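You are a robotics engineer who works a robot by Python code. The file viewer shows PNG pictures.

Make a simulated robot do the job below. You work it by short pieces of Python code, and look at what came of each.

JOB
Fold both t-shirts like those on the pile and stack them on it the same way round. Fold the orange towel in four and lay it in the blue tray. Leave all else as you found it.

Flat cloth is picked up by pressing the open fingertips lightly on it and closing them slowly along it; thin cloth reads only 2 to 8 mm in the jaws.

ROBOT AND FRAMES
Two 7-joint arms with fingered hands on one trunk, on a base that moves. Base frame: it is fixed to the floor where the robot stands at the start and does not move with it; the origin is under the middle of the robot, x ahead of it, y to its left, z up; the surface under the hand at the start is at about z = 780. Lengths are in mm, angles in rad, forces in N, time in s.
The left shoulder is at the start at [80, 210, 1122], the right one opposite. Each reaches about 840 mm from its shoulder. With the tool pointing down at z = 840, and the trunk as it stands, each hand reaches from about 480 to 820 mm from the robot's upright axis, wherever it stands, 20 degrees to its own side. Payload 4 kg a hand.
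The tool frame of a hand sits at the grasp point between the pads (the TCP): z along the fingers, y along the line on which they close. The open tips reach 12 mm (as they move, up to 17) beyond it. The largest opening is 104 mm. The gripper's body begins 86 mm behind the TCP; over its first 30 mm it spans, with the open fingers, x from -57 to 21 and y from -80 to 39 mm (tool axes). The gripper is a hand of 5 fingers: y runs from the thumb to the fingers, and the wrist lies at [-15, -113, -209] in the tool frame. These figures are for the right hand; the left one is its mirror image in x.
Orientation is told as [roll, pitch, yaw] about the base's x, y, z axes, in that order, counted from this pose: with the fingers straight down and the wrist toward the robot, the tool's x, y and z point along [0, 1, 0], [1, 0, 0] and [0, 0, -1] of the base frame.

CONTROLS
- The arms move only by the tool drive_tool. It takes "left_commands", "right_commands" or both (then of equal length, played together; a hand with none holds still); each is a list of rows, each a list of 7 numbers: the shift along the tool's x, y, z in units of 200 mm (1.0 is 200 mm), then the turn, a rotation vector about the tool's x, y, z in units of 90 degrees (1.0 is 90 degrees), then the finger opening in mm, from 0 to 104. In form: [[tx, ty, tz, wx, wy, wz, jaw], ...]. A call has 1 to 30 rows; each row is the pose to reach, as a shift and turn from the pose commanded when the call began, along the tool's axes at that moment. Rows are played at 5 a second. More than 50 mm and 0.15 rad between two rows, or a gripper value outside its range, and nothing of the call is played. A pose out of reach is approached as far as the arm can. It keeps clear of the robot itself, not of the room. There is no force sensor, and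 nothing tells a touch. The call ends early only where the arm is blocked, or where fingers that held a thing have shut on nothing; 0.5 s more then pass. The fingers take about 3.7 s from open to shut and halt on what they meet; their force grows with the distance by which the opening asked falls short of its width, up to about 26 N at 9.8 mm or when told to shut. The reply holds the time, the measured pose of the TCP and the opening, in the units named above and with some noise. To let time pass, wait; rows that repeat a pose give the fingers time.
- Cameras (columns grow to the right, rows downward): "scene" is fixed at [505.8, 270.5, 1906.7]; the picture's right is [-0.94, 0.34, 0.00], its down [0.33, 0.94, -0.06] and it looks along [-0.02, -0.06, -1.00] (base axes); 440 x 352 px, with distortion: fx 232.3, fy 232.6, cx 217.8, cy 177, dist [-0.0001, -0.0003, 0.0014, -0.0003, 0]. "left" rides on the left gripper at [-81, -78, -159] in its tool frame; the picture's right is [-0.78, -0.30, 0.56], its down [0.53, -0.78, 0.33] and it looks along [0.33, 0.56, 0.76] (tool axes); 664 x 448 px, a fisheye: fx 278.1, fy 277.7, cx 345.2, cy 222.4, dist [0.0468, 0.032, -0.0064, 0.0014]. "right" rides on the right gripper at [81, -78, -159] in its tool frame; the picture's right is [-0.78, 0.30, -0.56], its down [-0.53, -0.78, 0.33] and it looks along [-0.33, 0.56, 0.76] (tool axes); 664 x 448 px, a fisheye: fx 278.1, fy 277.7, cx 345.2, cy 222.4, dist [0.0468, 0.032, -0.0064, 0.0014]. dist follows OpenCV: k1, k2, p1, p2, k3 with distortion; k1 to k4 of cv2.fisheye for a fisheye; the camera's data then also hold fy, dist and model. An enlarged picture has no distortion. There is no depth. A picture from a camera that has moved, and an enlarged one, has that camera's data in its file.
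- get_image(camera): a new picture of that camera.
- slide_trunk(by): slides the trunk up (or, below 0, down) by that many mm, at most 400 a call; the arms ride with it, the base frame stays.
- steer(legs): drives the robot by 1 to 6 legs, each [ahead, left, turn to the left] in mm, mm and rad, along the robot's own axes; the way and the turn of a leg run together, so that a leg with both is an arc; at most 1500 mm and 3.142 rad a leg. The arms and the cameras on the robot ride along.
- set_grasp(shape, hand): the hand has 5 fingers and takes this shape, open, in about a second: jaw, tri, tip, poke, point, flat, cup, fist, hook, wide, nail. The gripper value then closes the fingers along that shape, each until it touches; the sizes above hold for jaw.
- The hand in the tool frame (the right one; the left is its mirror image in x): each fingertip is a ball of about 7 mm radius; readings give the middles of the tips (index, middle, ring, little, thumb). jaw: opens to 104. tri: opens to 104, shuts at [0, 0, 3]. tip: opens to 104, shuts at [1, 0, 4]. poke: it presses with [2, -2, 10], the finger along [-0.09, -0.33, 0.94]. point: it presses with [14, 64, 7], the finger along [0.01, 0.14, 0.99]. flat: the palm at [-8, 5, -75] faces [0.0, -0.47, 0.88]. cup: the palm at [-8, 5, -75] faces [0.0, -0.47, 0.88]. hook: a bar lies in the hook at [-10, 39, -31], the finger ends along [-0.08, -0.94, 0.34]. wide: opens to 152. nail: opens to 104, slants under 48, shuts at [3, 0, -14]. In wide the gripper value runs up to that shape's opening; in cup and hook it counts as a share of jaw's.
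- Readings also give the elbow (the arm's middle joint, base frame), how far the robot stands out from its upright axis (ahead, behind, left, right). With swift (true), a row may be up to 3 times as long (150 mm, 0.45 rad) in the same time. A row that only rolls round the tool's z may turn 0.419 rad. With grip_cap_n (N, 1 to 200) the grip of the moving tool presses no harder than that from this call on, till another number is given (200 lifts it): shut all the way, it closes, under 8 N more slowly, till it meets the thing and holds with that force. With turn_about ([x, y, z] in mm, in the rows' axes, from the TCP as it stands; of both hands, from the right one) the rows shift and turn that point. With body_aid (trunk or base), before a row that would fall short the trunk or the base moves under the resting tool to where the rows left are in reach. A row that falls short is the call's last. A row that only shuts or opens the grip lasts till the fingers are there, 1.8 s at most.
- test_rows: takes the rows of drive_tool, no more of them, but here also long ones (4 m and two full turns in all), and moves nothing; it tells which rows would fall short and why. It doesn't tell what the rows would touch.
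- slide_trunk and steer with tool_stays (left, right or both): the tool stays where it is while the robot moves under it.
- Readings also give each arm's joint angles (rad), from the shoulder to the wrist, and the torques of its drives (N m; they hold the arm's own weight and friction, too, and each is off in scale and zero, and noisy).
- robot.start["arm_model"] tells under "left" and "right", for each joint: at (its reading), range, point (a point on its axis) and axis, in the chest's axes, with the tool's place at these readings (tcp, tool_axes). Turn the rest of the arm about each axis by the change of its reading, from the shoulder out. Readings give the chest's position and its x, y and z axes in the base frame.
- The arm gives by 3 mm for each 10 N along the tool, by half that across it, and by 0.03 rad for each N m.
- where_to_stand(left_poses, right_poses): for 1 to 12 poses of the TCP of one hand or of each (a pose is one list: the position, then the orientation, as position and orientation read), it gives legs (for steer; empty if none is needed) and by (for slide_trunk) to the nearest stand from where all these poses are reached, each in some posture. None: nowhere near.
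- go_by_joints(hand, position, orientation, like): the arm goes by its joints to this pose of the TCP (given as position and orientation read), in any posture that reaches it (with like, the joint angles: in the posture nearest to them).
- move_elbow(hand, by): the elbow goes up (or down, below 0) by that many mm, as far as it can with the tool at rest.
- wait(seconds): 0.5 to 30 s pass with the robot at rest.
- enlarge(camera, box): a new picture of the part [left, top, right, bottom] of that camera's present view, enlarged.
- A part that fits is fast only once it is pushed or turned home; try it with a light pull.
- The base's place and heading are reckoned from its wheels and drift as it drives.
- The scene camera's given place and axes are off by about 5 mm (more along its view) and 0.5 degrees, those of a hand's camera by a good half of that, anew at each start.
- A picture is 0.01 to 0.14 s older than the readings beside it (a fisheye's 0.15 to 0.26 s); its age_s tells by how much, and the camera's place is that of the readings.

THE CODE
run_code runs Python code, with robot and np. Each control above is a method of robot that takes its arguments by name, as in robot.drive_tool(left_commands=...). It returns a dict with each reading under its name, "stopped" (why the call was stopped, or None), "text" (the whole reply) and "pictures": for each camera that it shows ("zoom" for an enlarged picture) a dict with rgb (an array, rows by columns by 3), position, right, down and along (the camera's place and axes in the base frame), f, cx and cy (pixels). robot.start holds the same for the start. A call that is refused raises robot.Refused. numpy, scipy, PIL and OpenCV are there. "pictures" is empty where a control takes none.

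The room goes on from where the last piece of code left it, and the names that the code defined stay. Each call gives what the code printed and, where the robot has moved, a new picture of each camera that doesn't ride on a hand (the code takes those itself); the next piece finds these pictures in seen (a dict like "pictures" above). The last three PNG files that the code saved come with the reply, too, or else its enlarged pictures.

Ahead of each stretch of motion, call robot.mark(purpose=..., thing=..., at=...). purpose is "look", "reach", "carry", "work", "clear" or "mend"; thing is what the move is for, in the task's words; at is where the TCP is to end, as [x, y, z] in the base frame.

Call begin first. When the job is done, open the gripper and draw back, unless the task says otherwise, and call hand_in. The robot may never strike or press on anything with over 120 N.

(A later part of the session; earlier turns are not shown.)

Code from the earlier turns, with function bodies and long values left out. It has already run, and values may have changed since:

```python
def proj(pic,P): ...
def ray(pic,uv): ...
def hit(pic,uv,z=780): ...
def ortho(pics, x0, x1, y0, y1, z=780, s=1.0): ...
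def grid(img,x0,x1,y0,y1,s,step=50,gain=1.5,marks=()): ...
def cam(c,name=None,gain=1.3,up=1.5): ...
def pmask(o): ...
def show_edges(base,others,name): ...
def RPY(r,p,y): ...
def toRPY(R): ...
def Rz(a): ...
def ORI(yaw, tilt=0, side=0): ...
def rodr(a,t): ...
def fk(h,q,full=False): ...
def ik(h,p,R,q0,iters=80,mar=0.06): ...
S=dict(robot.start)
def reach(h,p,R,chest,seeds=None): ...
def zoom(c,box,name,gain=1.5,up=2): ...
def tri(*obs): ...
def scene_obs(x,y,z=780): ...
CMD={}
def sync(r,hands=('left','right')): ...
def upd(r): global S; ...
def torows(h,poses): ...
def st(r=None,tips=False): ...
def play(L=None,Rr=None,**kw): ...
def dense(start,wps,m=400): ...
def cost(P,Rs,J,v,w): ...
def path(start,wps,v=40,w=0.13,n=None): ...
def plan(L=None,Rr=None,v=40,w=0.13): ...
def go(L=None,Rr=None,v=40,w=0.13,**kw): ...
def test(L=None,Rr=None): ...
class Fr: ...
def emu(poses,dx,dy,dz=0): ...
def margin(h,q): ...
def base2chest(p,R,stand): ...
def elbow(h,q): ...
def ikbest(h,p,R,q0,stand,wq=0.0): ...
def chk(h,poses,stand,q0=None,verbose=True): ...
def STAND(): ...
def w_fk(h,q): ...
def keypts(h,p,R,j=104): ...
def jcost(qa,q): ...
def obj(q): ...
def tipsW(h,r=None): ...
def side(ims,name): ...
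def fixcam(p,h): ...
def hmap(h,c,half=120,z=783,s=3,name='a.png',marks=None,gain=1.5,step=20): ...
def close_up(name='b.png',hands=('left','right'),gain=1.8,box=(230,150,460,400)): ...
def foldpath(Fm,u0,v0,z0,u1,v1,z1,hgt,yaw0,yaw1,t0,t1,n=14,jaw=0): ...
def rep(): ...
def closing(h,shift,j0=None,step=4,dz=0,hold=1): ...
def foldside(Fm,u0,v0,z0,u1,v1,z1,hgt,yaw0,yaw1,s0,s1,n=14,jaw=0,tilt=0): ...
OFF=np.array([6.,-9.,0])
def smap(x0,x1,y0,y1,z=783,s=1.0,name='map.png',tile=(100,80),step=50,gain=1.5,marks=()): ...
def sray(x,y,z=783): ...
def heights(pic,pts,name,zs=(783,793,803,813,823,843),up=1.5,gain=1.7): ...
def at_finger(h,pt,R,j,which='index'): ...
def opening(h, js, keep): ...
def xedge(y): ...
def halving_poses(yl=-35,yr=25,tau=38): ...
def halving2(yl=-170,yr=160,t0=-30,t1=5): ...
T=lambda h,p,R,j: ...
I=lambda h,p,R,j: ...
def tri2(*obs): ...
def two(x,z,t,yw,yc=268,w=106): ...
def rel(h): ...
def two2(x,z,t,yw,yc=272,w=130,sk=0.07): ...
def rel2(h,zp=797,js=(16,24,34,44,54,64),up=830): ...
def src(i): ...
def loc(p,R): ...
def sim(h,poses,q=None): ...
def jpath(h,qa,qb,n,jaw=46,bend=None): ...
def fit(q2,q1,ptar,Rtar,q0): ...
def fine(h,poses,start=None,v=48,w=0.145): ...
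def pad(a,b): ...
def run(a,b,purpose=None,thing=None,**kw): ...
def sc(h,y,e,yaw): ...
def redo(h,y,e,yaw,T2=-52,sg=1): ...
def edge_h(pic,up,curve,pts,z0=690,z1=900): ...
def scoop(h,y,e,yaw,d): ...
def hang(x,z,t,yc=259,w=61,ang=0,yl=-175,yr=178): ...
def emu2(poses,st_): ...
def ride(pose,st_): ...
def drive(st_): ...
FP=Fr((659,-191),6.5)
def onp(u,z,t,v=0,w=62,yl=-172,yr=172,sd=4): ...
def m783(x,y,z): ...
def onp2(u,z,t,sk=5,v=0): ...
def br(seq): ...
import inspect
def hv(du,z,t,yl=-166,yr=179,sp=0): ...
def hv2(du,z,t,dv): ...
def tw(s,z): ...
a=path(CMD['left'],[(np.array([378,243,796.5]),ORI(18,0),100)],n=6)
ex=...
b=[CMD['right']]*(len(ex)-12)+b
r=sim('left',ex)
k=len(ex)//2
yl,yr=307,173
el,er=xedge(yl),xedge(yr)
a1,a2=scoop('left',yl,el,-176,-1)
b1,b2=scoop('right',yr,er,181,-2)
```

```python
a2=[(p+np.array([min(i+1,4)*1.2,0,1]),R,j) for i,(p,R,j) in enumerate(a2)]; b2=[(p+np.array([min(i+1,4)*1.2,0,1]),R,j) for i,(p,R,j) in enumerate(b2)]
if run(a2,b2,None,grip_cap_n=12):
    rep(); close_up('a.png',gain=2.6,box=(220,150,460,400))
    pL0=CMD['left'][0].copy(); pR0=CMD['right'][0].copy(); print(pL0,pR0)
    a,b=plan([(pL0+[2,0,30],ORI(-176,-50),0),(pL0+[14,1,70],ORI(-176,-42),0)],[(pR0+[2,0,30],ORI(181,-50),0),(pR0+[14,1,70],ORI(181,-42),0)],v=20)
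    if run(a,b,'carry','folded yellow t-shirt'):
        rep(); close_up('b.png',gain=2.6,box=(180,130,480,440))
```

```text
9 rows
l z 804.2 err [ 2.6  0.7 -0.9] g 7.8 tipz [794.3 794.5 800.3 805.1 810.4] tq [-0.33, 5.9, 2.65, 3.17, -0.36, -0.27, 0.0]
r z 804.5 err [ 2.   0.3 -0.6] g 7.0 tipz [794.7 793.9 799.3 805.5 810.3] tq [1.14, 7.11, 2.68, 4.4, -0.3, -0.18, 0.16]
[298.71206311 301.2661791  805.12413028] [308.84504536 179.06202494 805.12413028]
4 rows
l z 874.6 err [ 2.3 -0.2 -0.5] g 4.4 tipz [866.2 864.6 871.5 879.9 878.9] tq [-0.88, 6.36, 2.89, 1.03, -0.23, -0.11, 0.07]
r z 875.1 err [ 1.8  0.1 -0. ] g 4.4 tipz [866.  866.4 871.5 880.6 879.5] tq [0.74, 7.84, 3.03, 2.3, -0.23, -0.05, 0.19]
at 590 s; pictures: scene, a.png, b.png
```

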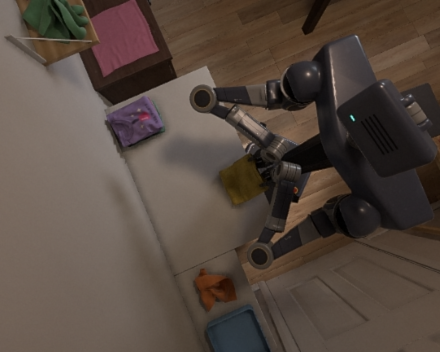

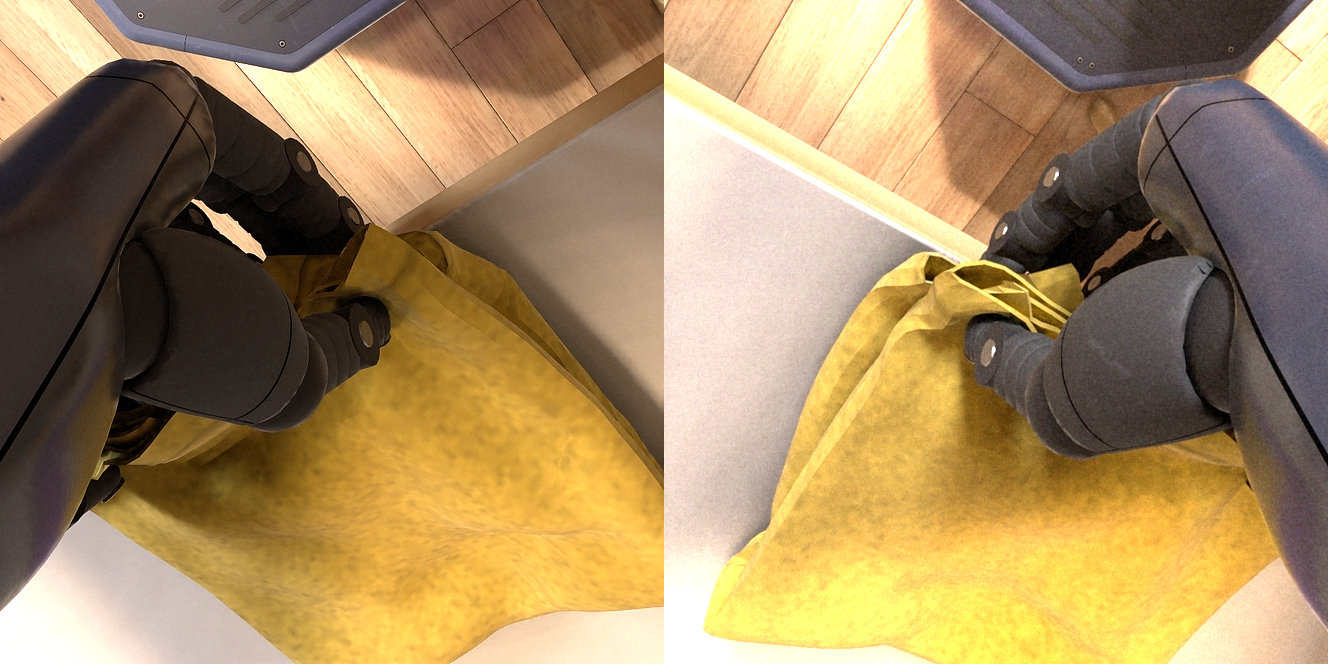

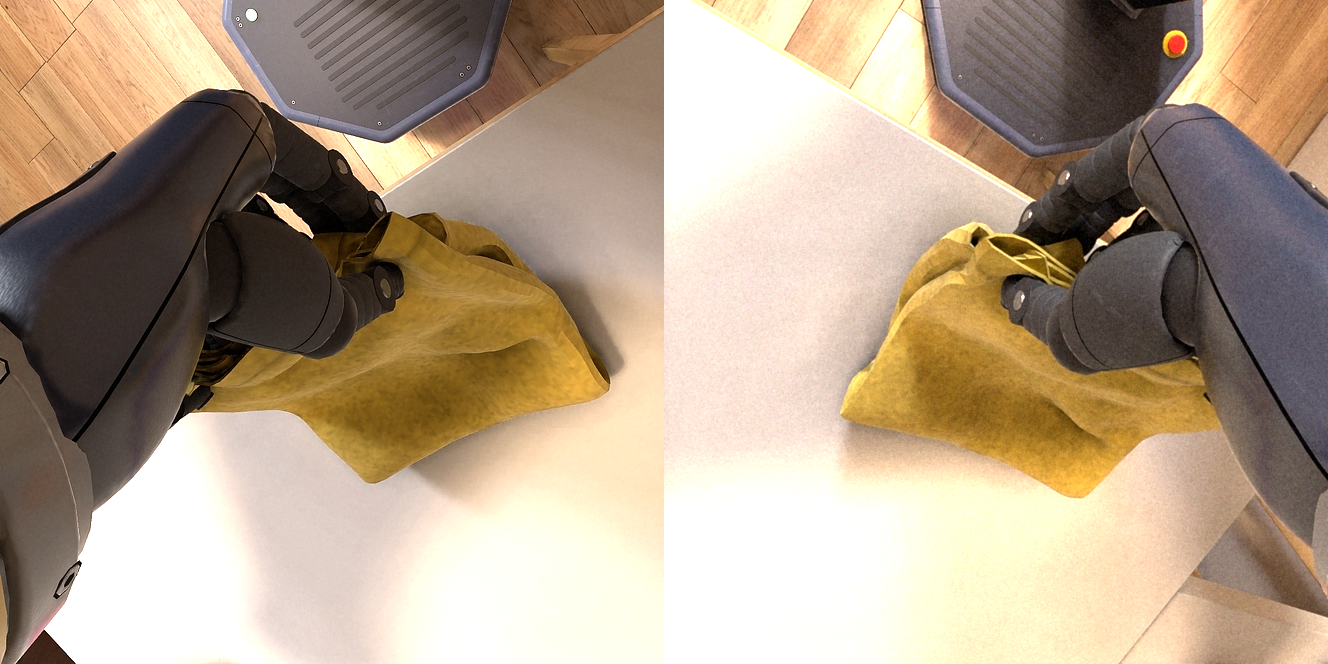

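```python
W=[hang(345,945,-34,yc=244,w=61.3,ang=3),hang(390,1025,-27,yc=250,w=62,ang=1),hang(415,1097,-24,yc=256,w=62)]
a,b=plan([w[0] for w in W],[w[1] for w in W],v=30)
if run(a,b,'carry','folded yellow t-shirt'):
    st(); cam('left','l.png',1.8); cam('right','r.png',1.8)
    o,_=smap(600,920,-330,-30,z=838,s=3,step=20,tile=(64,56))
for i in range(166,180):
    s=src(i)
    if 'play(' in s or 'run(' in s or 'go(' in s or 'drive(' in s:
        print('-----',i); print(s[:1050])
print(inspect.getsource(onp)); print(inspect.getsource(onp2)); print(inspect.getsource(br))
```

```text
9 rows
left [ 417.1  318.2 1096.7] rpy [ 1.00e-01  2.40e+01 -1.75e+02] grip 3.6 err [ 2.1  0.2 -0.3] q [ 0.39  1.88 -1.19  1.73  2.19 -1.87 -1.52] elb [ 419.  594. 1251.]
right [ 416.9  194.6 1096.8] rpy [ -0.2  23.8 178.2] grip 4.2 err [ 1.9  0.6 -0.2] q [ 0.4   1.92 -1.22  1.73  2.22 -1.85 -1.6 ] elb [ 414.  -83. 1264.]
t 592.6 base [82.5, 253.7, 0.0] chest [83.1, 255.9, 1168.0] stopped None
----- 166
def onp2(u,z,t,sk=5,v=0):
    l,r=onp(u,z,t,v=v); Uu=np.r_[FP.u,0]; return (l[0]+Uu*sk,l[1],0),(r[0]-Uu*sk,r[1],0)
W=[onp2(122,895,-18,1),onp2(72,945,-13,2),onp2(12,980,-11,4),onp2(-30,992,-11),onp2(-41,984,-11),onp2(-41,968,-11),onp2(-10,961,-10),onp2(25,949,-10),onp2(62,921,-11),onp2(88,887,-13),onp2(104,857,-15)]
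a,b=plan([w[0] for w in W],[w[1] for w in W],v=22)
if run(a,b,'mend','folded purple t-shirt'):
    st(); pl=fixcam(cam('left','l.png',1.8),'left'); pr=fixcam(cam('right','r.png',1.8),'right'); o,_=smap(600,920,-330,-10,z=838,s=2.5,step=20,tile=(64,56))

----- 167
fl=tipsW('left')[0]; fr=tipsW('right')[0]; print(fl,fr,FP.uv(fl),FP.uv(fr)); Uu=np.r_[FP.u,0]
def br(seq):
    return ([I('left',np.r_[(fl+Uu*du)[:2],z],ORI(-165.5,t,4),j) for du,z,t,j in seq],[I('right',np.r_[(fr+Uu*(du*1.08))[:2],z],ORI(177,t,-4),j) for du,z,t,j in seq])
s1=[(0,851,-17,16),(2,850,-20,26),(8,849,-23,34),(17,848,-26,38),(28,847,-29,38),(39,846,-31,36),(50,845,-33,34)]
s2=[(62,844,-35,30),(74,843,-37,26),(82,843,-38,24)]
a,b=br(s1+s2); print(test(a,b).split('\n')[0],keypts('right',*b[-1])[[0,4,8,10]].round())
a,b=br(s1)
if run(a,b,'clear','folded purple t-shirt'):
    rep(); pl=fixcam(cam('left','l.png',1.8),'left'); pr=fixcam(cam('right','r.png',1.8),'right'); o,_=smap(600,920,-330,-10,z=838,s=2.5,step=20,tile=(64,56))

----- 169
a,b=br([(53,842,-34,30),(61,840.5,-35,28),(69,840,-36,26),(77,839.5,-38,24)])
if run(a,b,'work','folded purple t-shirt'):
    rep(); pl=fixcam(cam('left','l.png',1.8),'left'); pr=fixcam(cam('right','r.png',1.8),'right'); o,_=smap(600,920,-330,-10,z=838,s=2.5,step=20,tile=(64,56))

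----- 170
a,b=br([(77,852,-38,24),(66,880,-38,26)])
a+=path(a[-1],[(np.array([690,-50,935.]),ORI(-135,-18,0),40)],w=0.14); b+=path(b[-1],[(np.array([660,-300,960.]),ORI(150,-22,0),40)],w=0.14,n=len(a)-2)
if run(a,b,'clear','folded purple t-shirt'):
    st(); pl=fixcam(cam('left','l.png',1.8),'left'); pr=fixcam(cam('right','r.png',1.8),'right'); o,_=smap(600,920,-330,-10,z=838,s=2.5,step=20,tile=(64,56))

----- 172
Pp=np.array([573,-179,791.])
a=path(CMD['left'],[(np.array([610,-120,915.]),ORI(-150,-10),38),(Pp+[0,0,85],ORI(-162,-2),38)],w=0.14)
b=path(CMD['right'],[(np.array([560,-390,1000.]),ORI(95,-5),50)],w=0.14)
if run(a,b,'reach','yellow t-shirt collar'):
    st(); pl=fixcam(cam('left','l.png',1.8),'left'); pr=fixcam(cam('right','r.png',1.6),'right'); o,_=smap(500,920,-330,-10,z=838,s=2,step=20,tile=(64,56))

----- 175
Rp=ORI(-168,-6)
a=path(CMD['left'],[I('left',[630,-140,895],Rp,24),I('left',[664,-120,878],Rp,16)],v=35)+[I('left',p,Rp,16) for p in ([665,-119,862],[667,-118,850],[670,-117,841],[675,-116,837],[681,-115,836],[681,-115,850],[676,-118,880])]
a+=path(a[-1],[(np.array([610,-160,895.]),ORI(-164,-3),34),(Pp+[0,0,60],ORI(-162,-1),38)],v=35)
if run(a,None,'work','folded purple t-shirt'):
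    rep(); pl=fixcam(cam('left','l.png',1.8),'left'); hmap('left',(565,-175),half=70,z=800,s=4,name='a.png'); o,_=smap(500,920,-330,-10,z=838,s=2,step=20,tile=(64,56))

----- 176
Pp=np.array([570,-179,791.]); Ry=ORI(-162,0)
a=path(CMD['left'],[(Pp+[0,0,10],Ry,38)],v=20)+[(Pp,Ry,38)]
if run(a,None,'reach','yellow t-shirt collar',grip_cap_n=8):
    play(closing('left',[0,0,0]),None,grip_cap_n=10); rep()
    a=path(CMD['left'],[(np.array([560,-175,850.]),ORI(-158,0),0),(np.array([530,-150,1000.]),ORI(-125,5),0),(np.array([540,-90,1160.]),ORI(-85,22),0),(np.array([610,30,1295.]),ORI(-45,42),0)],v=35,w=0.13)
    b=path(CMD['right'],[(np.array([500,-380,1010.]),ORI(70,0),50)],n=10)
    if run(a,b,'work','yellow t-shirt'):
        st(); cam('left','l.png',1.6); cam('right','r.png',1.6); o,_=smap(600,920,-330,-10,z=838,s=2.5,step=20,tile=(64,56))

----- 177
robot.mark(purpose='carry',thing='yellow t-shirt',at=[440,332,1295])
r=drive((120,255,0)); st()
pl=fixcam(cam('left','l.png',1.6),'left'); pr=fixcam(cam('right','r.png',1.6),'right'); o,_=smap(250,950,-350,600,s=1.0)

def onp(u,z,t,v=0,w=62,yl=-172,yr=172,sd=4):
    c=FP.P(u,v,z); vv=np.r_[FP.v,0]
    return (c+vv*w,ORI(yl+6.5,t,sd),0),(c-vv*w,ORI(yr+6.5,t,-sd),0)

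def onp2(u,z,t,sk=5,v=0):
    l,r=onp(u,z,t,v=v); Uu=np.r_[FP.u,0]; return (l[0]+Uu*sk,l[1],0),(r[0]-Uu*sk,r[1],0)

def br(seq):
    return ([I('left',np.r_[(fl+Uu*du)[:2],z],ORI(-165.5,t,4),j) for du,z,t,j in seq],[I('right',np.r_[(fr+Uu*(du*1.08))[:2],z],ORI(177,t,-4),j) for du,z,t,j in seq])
at 594 s; pictures: scene, l.png, r.png, map.png
```

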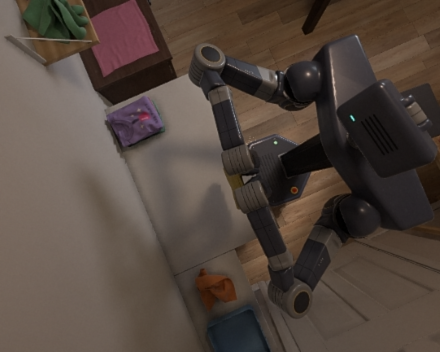

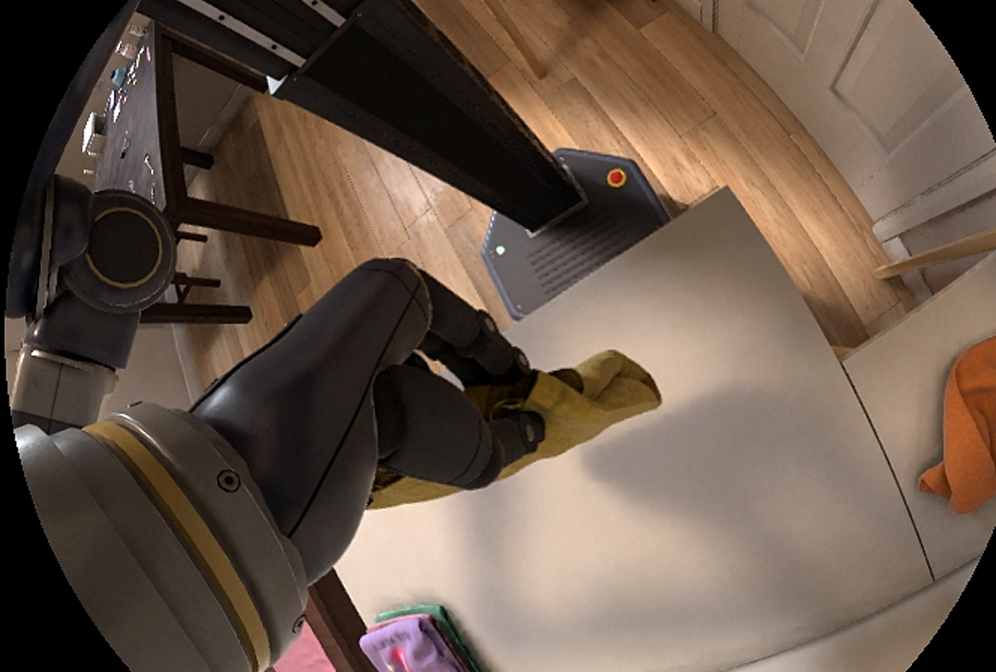

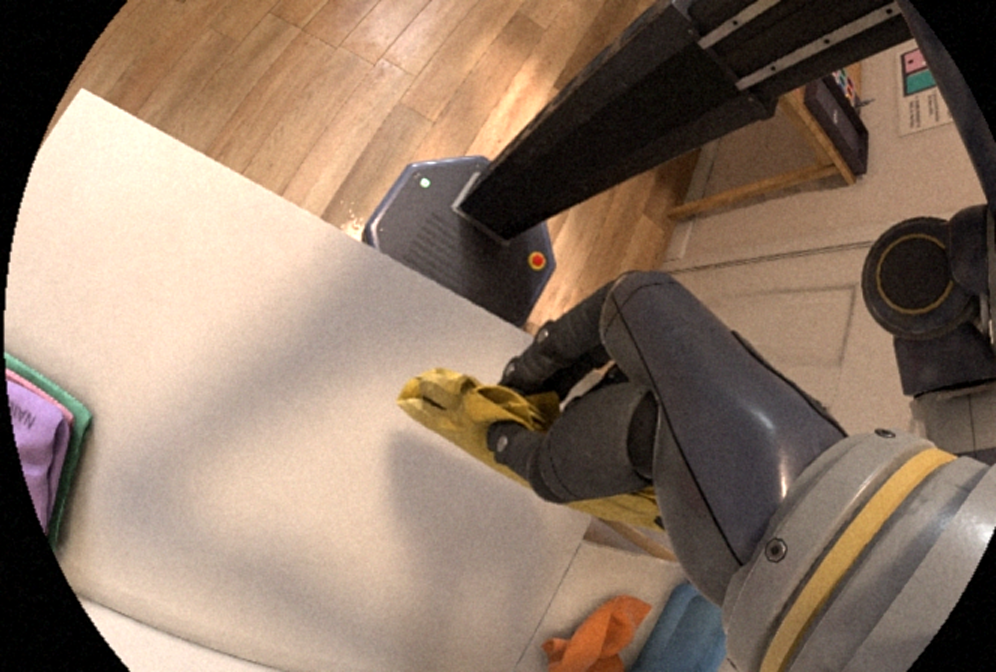

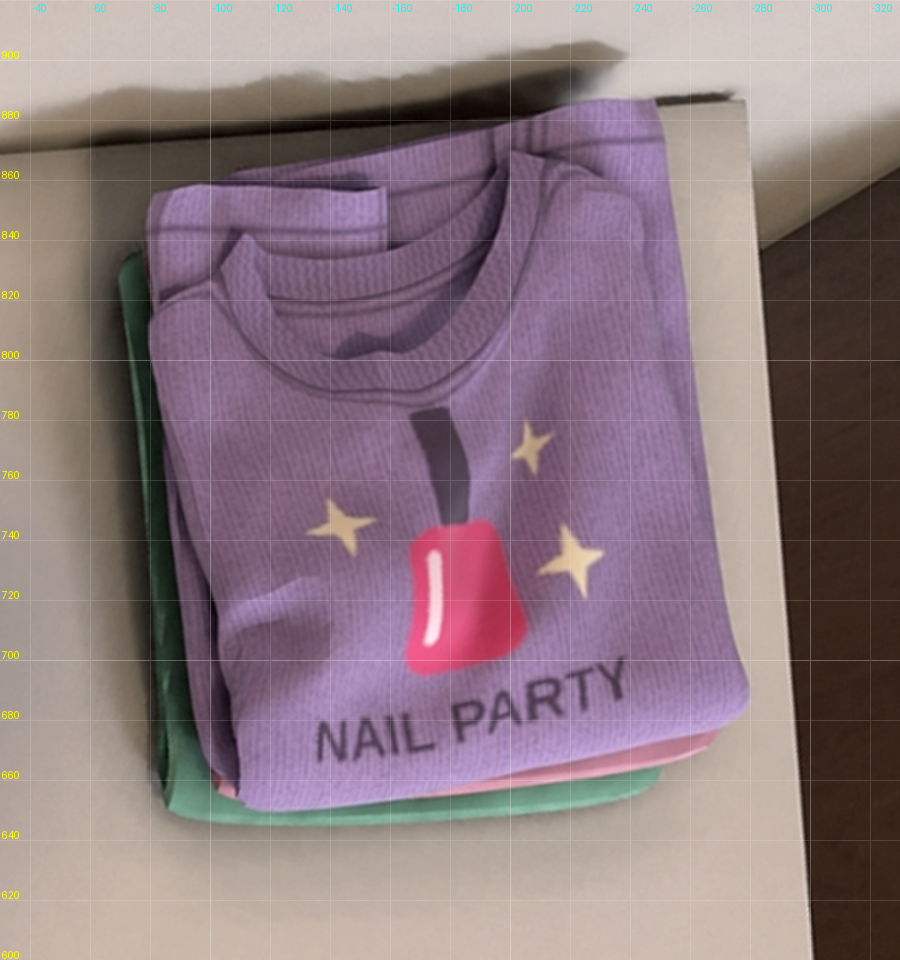

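```python
robot.mark(purpose='carry',thing='folded yellow t-shirt',at=[600,-42,1097])
r=drive((280,40,-0.25)); st()
W=[onp(-28,1085,-18,v=60),onp(-41,1055,-11)]
a,b=plan([w[0] for w in W],[w[1] for w in W],v=28)
if run(a,b,'carry','folded yellow t-shirt'):
    st(); pl=fixcam(cam('left','l.png',1.8),'left'); pr=fixcam(cam('right','r.png',1.8),'right'); o,_=smap(560,900,-330,-10,z=860,s=2.5,step=20,tile=(64,56))
```

```text
base [276.0, 43.7, -0.247] None
left [ 620.3   18.8 1095.9] rpy [ -0.2  23.9 170.9] grip 3.6 err [0. 0. 0.] q [ 0.4   1.88 -1.19  1.74  2.19 -1.87 -1.52] elb [ 688.  289. 1252.]
right [ 589.9 -101.3 1095.9] rpy [ -0.3  23.8 164.1] grip 4.2 err [0. 0. 0.] q [ 0.36  1.82 -1.14  1.74  2.15 -1.93 -1.53] elb [ 534. -362. 1235.]
t 597.0 base [276.0, 43.7, -0.247] chest [282.9, 37.7, 1168.4] stopped None
NOT PLAYED left hand would fall short: row 7 (row 7: the arm would meet the other arm; short by 9.0 mm and 0.017 rad; another posture of the arm reaches the last pose; with body_aid the robot looks for a place from which the rows are in reach)
at 597 s; pictures: scene
```

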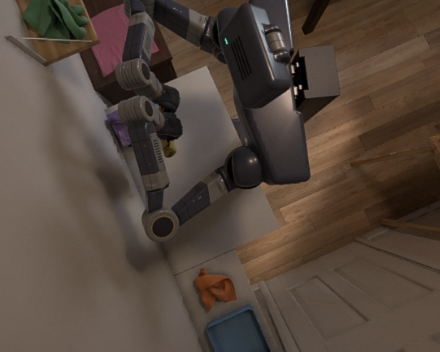

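```python
def onq(u,z,t,sk=3,v=0,sd=4,yl=-172,yr=172,w=62):
    l,r=onp(u,z,t,v=v,sd=sd,yl=yl,yr=yr,w=w); Uu=np.r_[FP.u,0]; return (l[0]+Uu*sk,l[1],0),(r[0]-Uu*sk,r[1],0)
for sd,yl_,yr_,t0 in ((4,-172,172,-14),(6,-172,172,-11),(6,-172,172,-14),(8,-172,172,-11),(5,-175,175,-11),(5,-169,169,-11)):
    k=dict(sd=sd,yl=yl_,yr=yr_,sk=0)
    W=[onq(-28,1085,-18,v=60,**k),onq(-41,1045,t0,**k),onq(-41,990,t0,**k),onq(-10,983,-10,**k),onq(25,971,-10,**k),onq(62,943,-11,**k),onq(95,909,-13,**k),onq(120,879,-15,**k)]
    a,b=plan([w[0] for w in W],[w[1] for w in W],v=28)
    print(sd,yl_,t0,len(a),test(a,b).split('\n')[0][:160])
```

```text
4 -172 -14 16 left hand would fall short: row 6 (row 6: the arm would meet the other arm; short by 7.0 mm and 0.0 rad; another posture of the arm reaches the last pose; with 
6 -172 -11 16 right hand would fall short: row 4, 5, 6, 7 (row 4: the arm would meet the robot's body; short by 3.0 mm and 0.017 rad; another posture of the arm reaches the l
6 -172 -14 16 right hand would fall short: row 4, 5, 6 (row 4: the arm would meet the robot's body; short by 3.0 mm and 0.017 rad; another posture of the arm reaches the last
8 -172 -11 16 right hand would fall short: row 5, 6 (row 5: the arm would meet the robot's body; short by 25.0 mm and 0.035 rad; another posture of the arm reaches the last p
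5 -175 -11 16 left hand would fall short: row 6 (row 6: the arm would meet the other arm; short by 8.0 mm and 0.017 rad; another posture of the arm reaches the last pose; wit
5 -169 -11 16 right hand would fall short: row 5, 6 (row 5: the arm would meet the robot's body; short by 26.0 mm and 0.035 rad; another posture of the arm reaches the last p
at 598 s; pictures: scene
```

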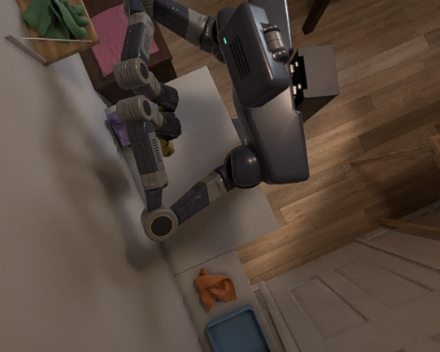

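```python
for sd,u0,z0 in ((4,-22,1035),(4,-30,1030),(4.5,-30,1030),(5,-30,1030),(4.5,-41,1025)):
    k=dict(sd=sd,sk=0)
    W=[onq(-22,1062,-18,v=60,**k),onq(u0,z0,-12,**k),onq(-41,1005,-11,**k),onq(-41,990,-11,**k),onq(-10,983,-10,**k),onq(25,971,-10,**k),onq(62,943,-11,**k),onq(95,909,-13,**k),onq(120,879,-15,**k)]
    a,b=plan([w[0] for w in W],[w[1] for w in W],v=22)
    print(sd,u0,z0,len(a),test(a,b).split('\n')[0][:160])
```

```text
4 -22 1035 20 every row is in reach
4 -30 1030 20 every row is in reach
4.5 -30 1030 20 every row is in reach
5 -30 1030 20 every row is in reach
4.5 -41 1025 20 every row is in reach
at 598 s; pictures: scene
```

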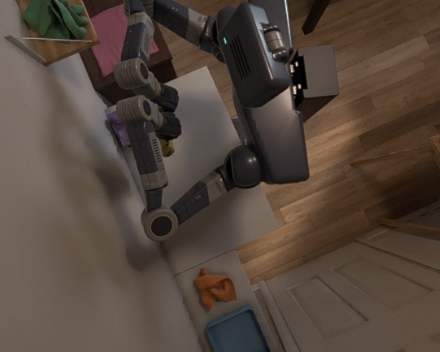

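```python
zl=zoom('left',[300,170,480,350],'l.png',2.0,1.2); zr=zoom('right',[220,190,400,370],'r.png',2.0,1.2); zs=zoom('scene',[135,110,205,166],'z.png',2.0,1.8)
print(zl['rgb'].shape,zs['rgb'].shape)
```

```text
(664, 664, 3) (351, 440, 3)
at 598 s; pictures: l.png, r.png, z.png
```

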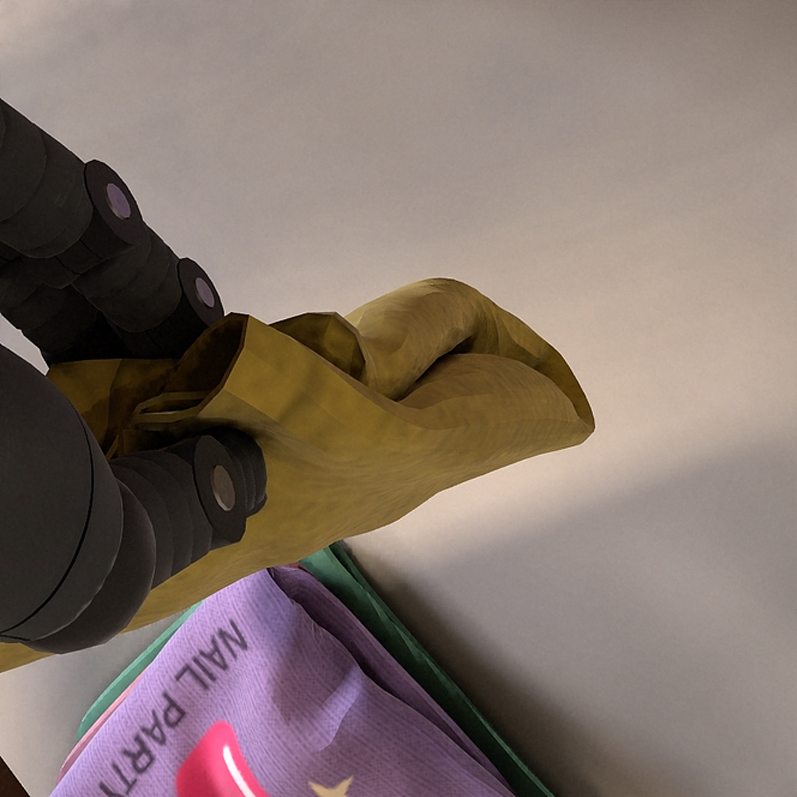

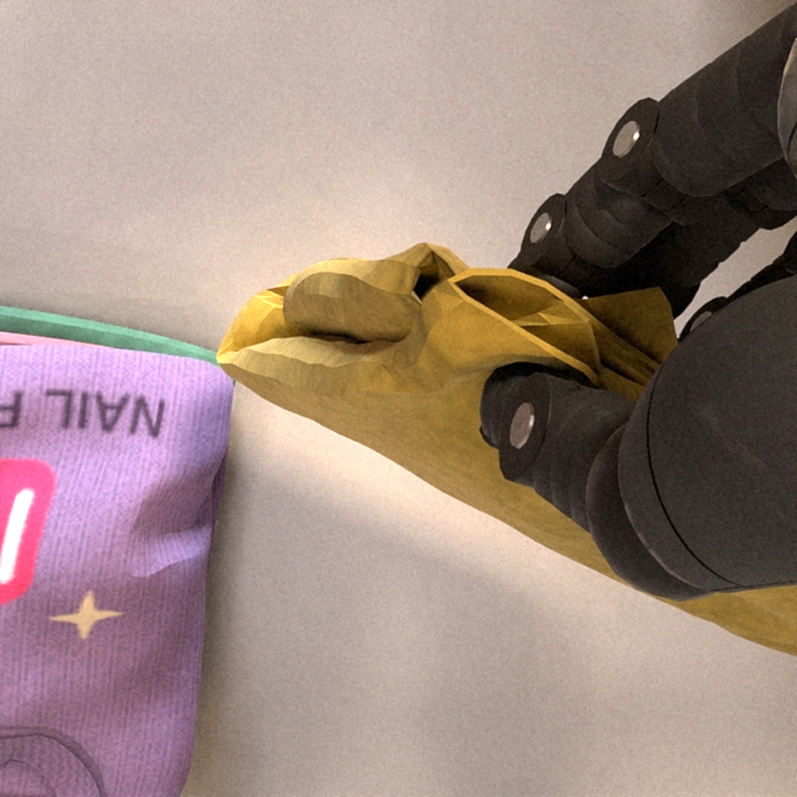

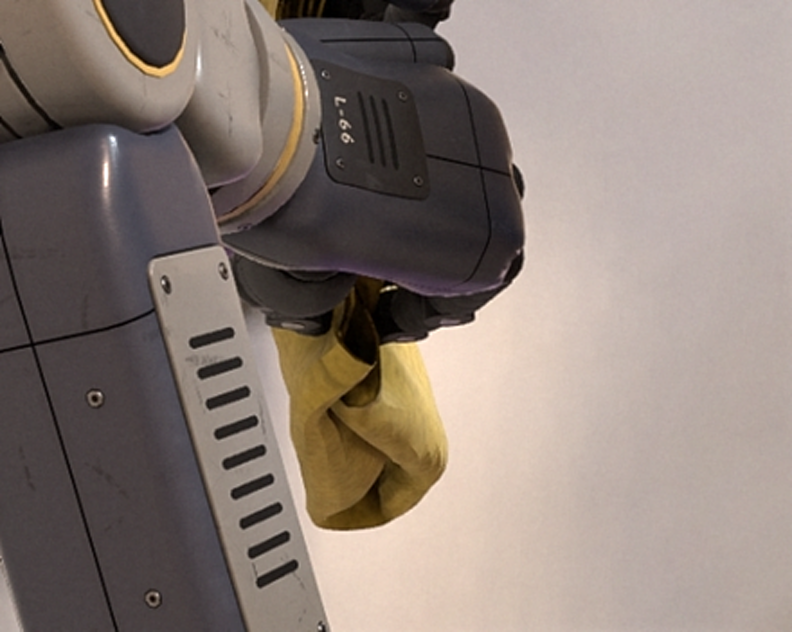

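```python
zl=fixcam(zl,'left'); zr=fixcam(zr,'right'); zs2=dict(zs); zs2['position']=np.array(zs['position'])+OFF
for A,B in (((593,430),(318,524)),((560,360),(375,526)),((440,280),(446,455))):
    X,e=tri2((zl,A,1.2),(zs2,B,1.8)); d=X-np.array(S['left_position']); Q=Rz(0.247); print(X,e,(Q@d).round())
for z in (905,920,935):
    X=hit(zr,(218/1.2,362/1.2),z); print((Q@(X-np.array(S['right_position']))).round())
```

```text
[674.6  51.5 961.8] [0.8, 0.8] [  45.   45. -134.]
[655.8  57.2 956.2] [1.6, 1.6] [  25.   46. -140.]
[619.6  51.2 992.1] [0.5, 0.5] [  -9.   31. -104.]
[  49.  -10. -191.]
[  47.  -13. -176.]
[  45.  -16. -161.]
at 598 s; pictures: none, as the robot has not moved
```

```python
k=dict(sd=4.5,sk=2)
W=[onq(-22,1062,-18,v=54,**k),onq(-32,1030,-12,v=-4,**k),onq(-41,1008,-11,v=-7,**k),onq(-41,992,-11,v=-7,**k)]
a,b=plan([w[0] for w in W],[w[1] for w in W],v=20)
if run(a,b,'carry','folded yellow t-shirt'):
    st(); pl=fixcam(cam('left','l.png',1.8),'left'); pr=fixcam(cam('right','r.png',1.8),'right'); o,_=smap(560,900,-330,-10,z=845,s=2.5,step=20,tile=(64,56))
```

```text
12 rows
left [ 613.4 -138.9  993.2] rpy [   4.8   11.4 -165.2] grip 0.0 err [-0.6  1.9  1.2] q [ 0.02  1.64 -1.46  1.36  2.02 -1.5  -1.32] elb [ 702.  181. 1187.]
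right [ 623.1 -262.8  992.1] rpy [ -4.4  10.9 178.7] grip 4.2 err [-1.   1.6  0.1] q [ 0.75  1.78 -1.59  1.55  2.09 -1.9  -2.55] elb [ 447. -438. 1230.]
t 601.9 base [276.0, 43.7, -0.247] chest [280.4, 40.4, 1168.4] stopped None
at 603 s; pictures: scene, l.png, r.png, map.png
```

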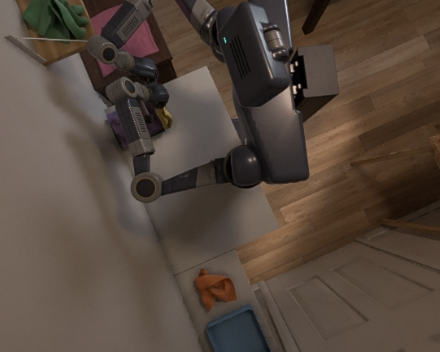

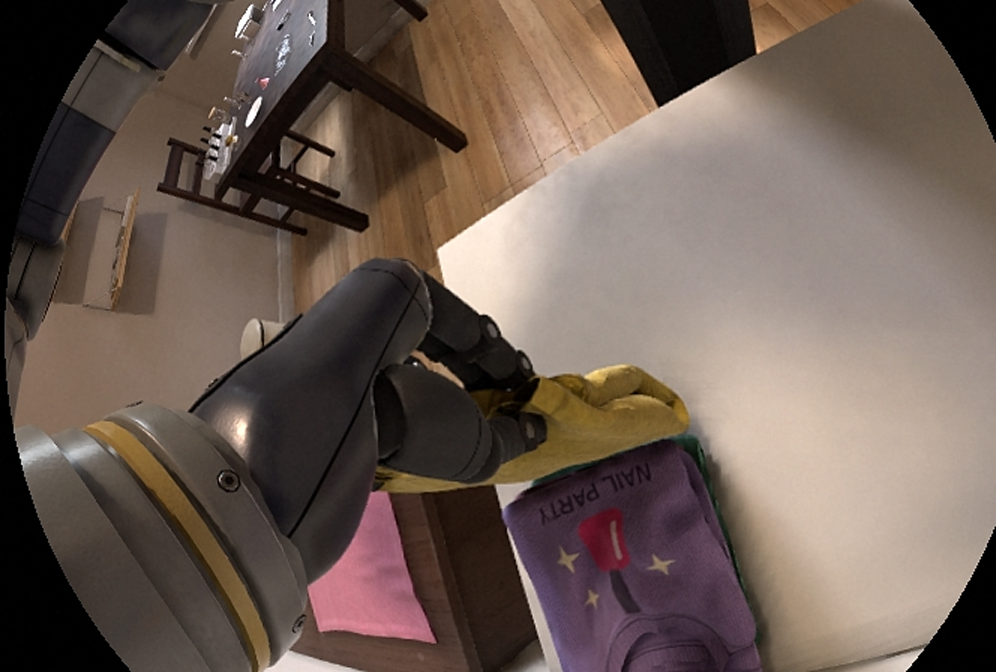

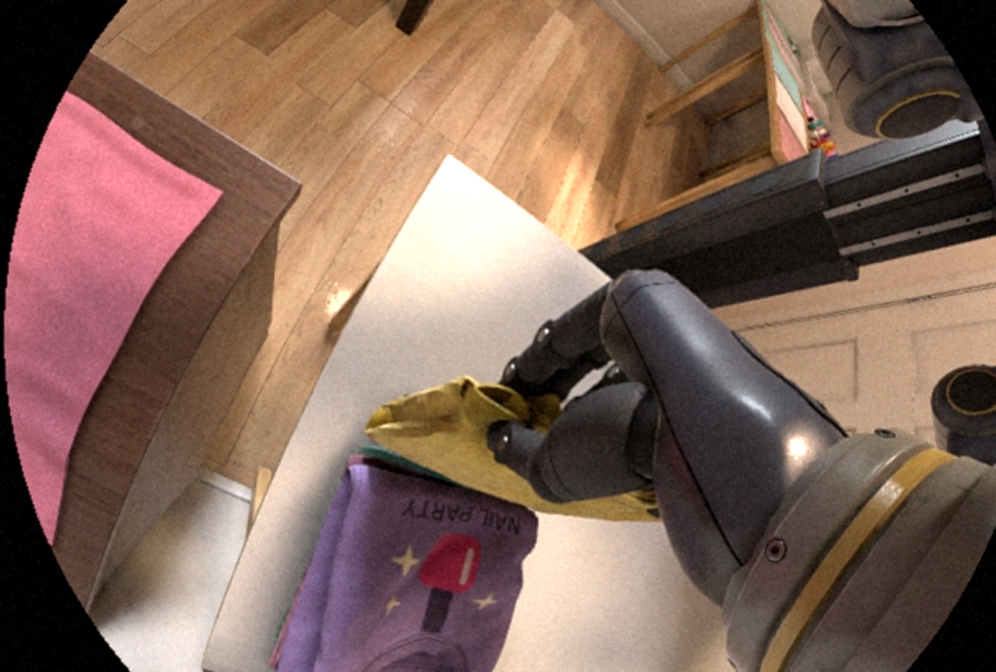

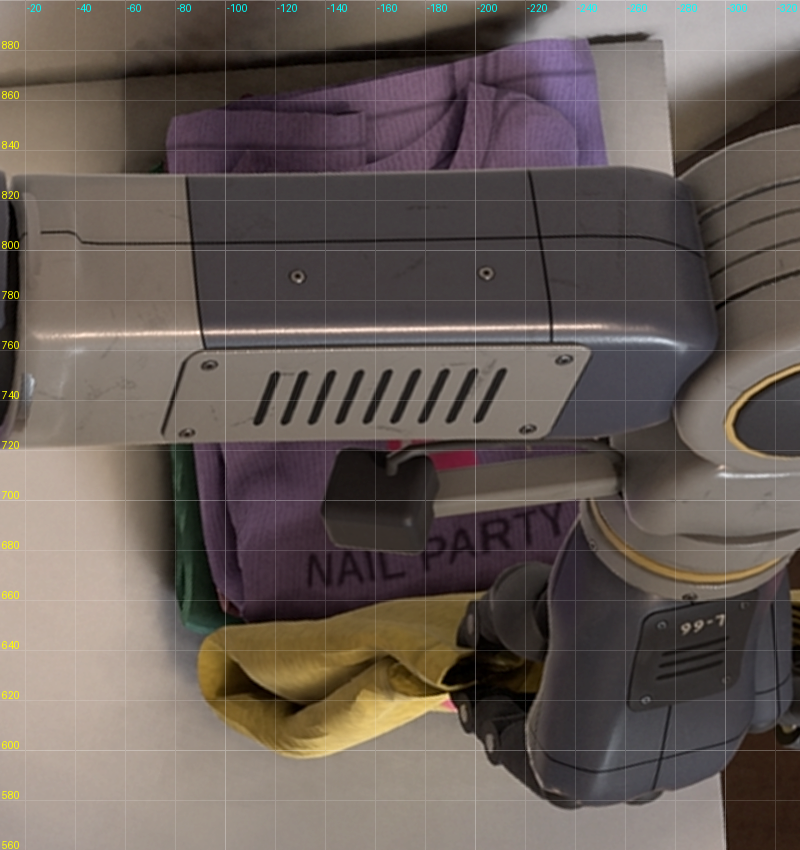

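```python
side([hmap('left',(650,-130),half=80,z=845,s=3.5,name=None),hmap('right',(660,-250),half=80,z=845,s=3.5,name=None)],'a.png')
zl=fixcam(zoom('left',[340,200,500,360],'l.png',2.0,1.2),'left'); zs=zoom('scene',[130,90,190,138],'z.png',2.0,1.8)
```

```text
at 603 s; pictures: a.png, l.png, z.png
```

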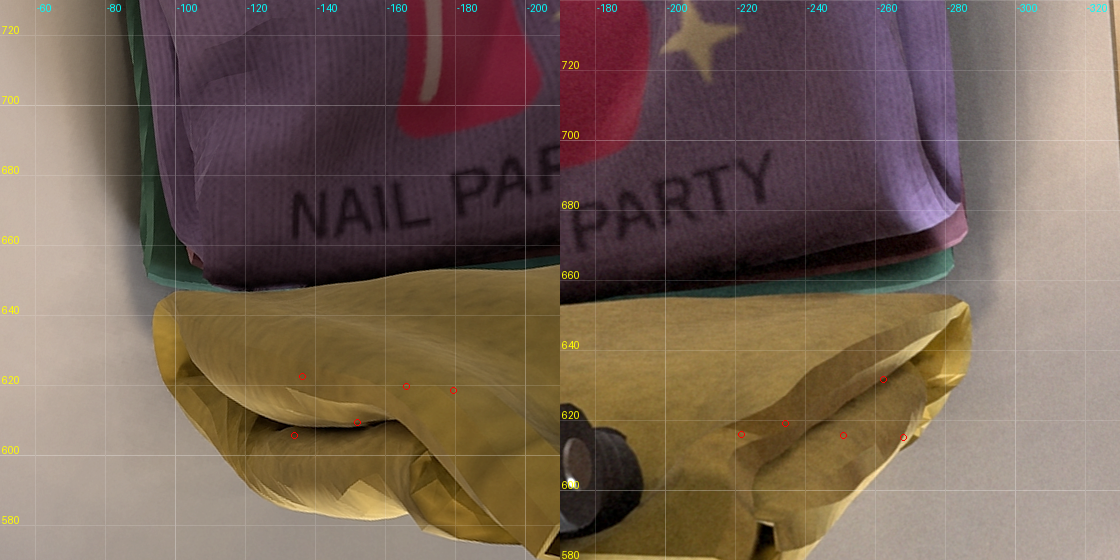

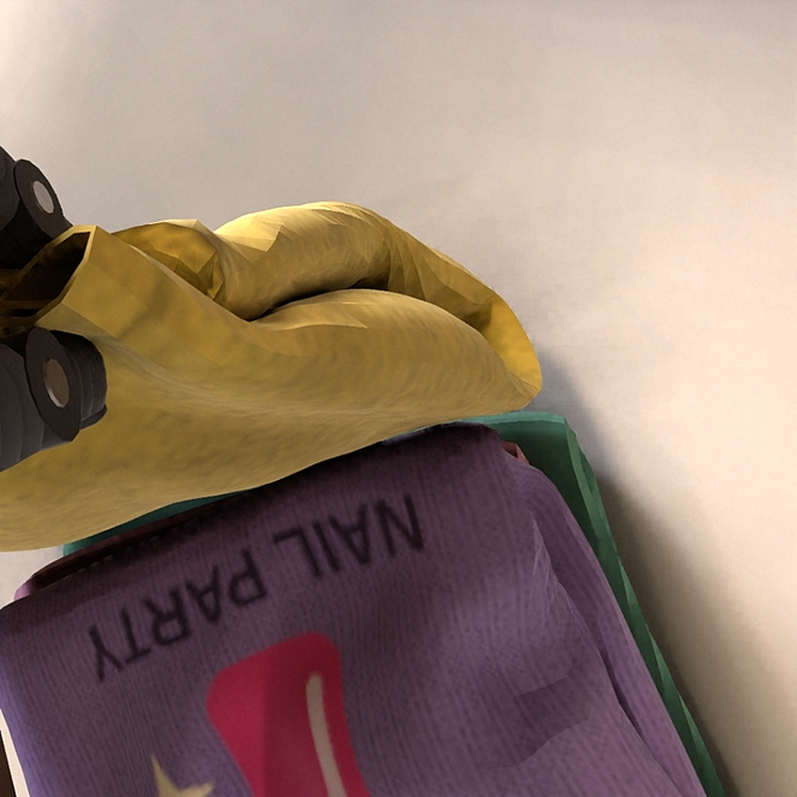

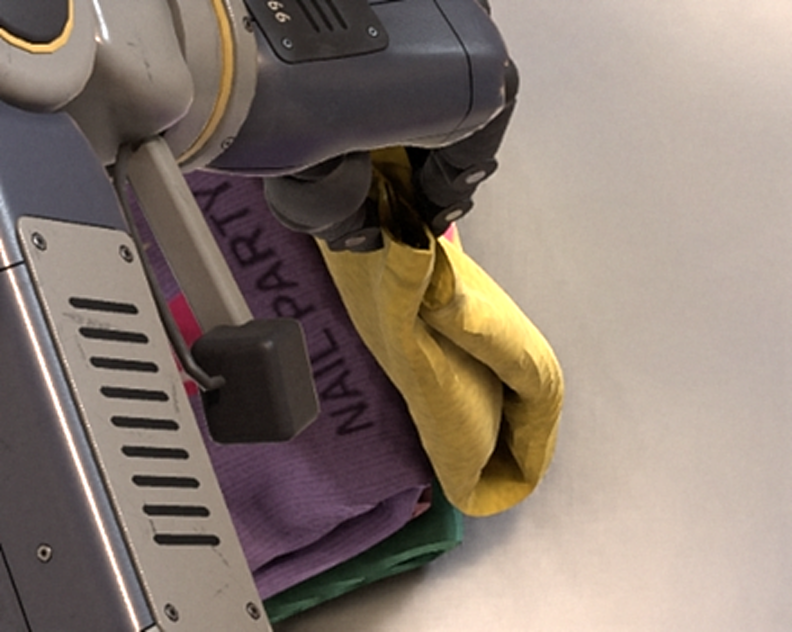

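```python
k=dict(sd=4.5,sk=1,v=-8)
LAY=[(-36,1014,-11),(-19,1017,-11),(-12,1007,-11),(22,1001,-11),(55,982,-12),(88,949,-14),(111,912,-17),(125,881,-19)]
W=[onq(*q,**k) for q in LAY]
a,b=plan([w[0] for w in W],[w[1] for w in W],v=20); print(len(a),test(a,b).split('\n')[0])
def boxd(P,lo,hi): return np.linalg.norm(np.maximum(np.maximum(np.array(lo)-P,P-np.array(hi)),0))
def armclear(h,pp):
    for (q,ok),p in zip(sim(h,pp),pp):
        P=w_fk(h,q)[2]; el,wr=P[3],P[5]
        d=min(boxd(el+(wr-el)*s,[707,-900,1158],[1000,-317,1400]) for s in np.linspace(0,1,15))
        kp=keypts(h,*p[:2],20)
        print(h[0],ok,p[0].round(),'elb',el.round(),'wr',wr.round(),'shelf',round(d),'cam',kp[9].round())
armclear('right',b[::2]+[b[-1]])
```

```text
13 every row is in reach
r True [ 628. -265. 1011.] elb [ 451. -438. 1237.] wr [ 699. -268. 1238.] shelf 45 cam [ 673. -359. 1175.]
r True [ 658. -262. 1006.] elb [ 474. -424. 1232.] wr [ 730. -265. 1233.] shelf 33 cam [ 703. -356. 1170.]
r True [ 696. -257.  998.] elb [ 502. -404. 1225.] wr [ 766. -261. 1226.] shelf 23 cam [ 740. -352. 1162.]
r True [ 727. -254.  977.] elb [ 522. -387. 1213.] wr [ 793. -257. 1206.] shelf 17 cam [ 768. -348. 1142.]
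r True [ 754. -251.  949.] elb [ 537. -372. 1198.] wr [ 813. -254. 1180.] shelf 18 cam [ 790. -345. 1115.]
r True [ 774. -248.  916.] elb [ 545. -363. 1181.] wr [ 823. -251. 1150.] shelf 18 cam [ 803. -342. 1084.]
r True [ 790. -247.  881.] elb [ 552. -355. 1163.] wr [ 829. -249. 1116.] shelf 29 cam [ 812. -340. 1050.]
r True [ 790. -247.  881.] elb [ 552. -355. 1163.] wr [ 829. -249. 1116.] shelf 29 cam [ 812. -340. 1050.]
at 603 s; pictures: scene
```

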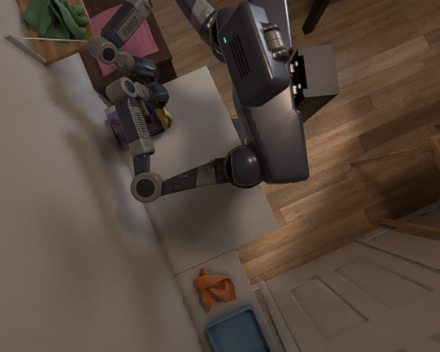

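```python
zs=zoom('scene',[0,0,160,128],'z.png',1.8,2.2)
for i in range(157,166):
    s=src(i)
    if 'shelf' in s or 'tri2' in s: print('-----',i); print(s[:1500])
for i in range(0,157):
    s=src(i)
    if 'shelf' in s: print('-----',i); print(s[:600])
```

```text
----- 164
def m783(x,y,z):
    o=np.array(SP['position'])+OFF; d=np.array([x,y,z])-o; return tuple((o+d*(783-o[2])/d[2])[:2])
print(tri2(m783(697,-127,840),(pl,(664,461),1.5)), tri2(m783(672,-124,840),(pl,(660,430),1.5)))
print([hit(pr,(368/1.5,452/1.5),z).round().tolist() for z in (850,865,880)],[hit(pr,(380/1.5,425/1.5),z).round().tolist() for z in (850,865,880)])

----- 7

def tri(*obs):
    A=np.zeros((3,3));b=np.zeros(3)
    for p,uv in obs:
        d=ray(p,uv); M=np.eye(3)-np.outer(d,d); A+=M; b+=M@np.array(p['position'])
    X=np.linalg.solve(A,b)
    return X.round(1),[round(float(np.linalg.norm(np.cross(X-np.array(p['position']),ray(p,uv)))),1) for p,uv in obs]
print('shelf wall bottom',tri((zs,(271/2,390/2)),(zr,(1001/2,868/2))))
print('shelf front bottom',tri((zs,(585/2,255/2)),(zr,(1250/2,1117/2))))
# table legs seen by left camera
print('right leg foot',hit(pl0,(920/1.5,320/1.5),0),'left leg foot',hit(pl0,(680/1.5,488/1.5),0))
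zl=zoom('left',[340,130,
at 603 s; pictures: z.png
```

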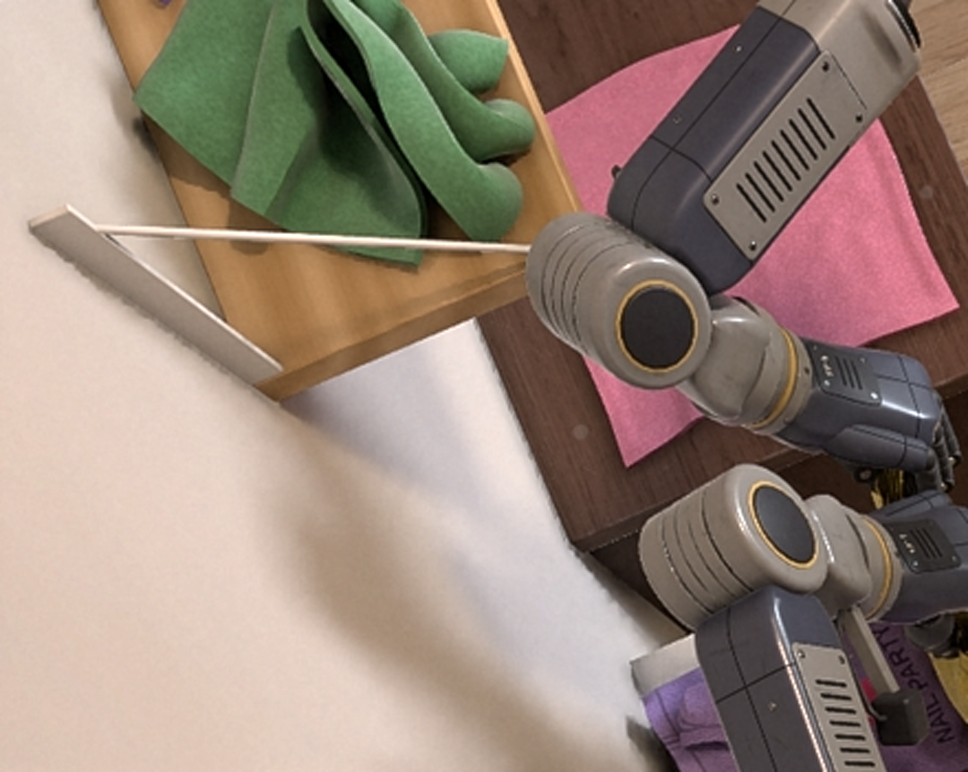

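```python
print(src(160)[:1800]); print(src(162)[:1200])
zs2=dict(zs); zs2['position']=np.array(zs['position'])+OFF
def onwall(uv):
    d=ray(zs2,(uv[0]/2.2,uv[1]/2.2)); o=np.array(zs2['position'])
    # wall: x = 902 - 0.072*(y+250)
    t=(902-0.072*(o[1]+250)-o[0])/(d[0]+0.072*d[1]); return (o+d*t).round()
print('wall bottom',onwall((278,402)),'wall top',onwall((255,385)),'bracket top',onwall((30,222)),onwall((68,207)))
sp0=dict(robot.start['pictures']['scene']); 
for z in (1160,1180): print(z,'front edge',hit(zs2,(500/2.2,10/2.2),z).round(),hit(zs2,(580/2.2,205/2.2),z).round(),'end edge',hit(zs2,(520/2.2,275/2.2),z).round(),hit(zs2,(520/2.2,298/2.2),z).round(),'rod',hit(zs2,(530/2.2,249/2.2),z+15).round())
```

```text
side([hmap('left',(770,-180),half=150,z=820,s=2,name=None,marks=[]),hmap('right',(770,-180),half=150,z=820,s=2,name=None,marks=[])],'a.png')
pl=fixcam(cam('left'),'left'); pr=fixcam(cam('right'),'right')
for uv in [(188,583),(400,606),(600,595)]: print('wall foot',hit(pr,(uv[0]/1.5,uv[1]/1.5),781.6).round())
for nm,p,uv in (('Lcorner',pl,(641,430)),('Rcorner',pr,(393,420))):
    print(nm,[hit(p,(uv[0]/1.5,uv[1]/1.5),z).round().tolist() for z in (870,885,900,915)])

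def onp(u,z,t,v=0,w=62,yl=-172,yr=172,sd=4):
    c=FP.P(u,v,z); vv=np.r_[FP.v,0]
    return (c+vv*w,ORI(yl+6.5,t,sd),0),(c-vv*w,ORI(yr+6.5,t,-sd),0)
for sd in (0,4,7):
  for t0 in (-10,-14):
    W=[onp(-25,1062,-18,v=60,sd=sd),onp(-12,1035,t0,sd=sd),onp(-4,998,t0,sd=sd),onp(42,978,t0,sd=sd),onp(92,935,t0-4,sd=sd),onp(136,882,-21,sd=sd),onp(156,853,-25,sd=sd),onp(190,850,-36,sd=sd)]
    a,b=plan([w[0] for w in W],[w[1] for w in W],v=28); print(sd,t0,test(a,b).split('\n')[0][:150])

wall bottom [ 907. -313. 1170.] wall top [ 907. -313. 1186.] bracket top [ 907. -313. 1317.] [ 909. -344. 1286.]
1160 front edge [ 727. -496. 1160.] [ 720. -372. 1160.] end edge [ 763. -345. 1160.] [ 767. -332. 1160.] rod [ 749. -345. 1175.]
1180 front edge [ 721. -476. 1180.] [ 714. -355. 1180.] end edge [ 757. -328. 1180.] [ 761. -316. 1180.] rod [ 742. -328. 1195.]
at 603 s; pictures: none, as the robot has not moved
```

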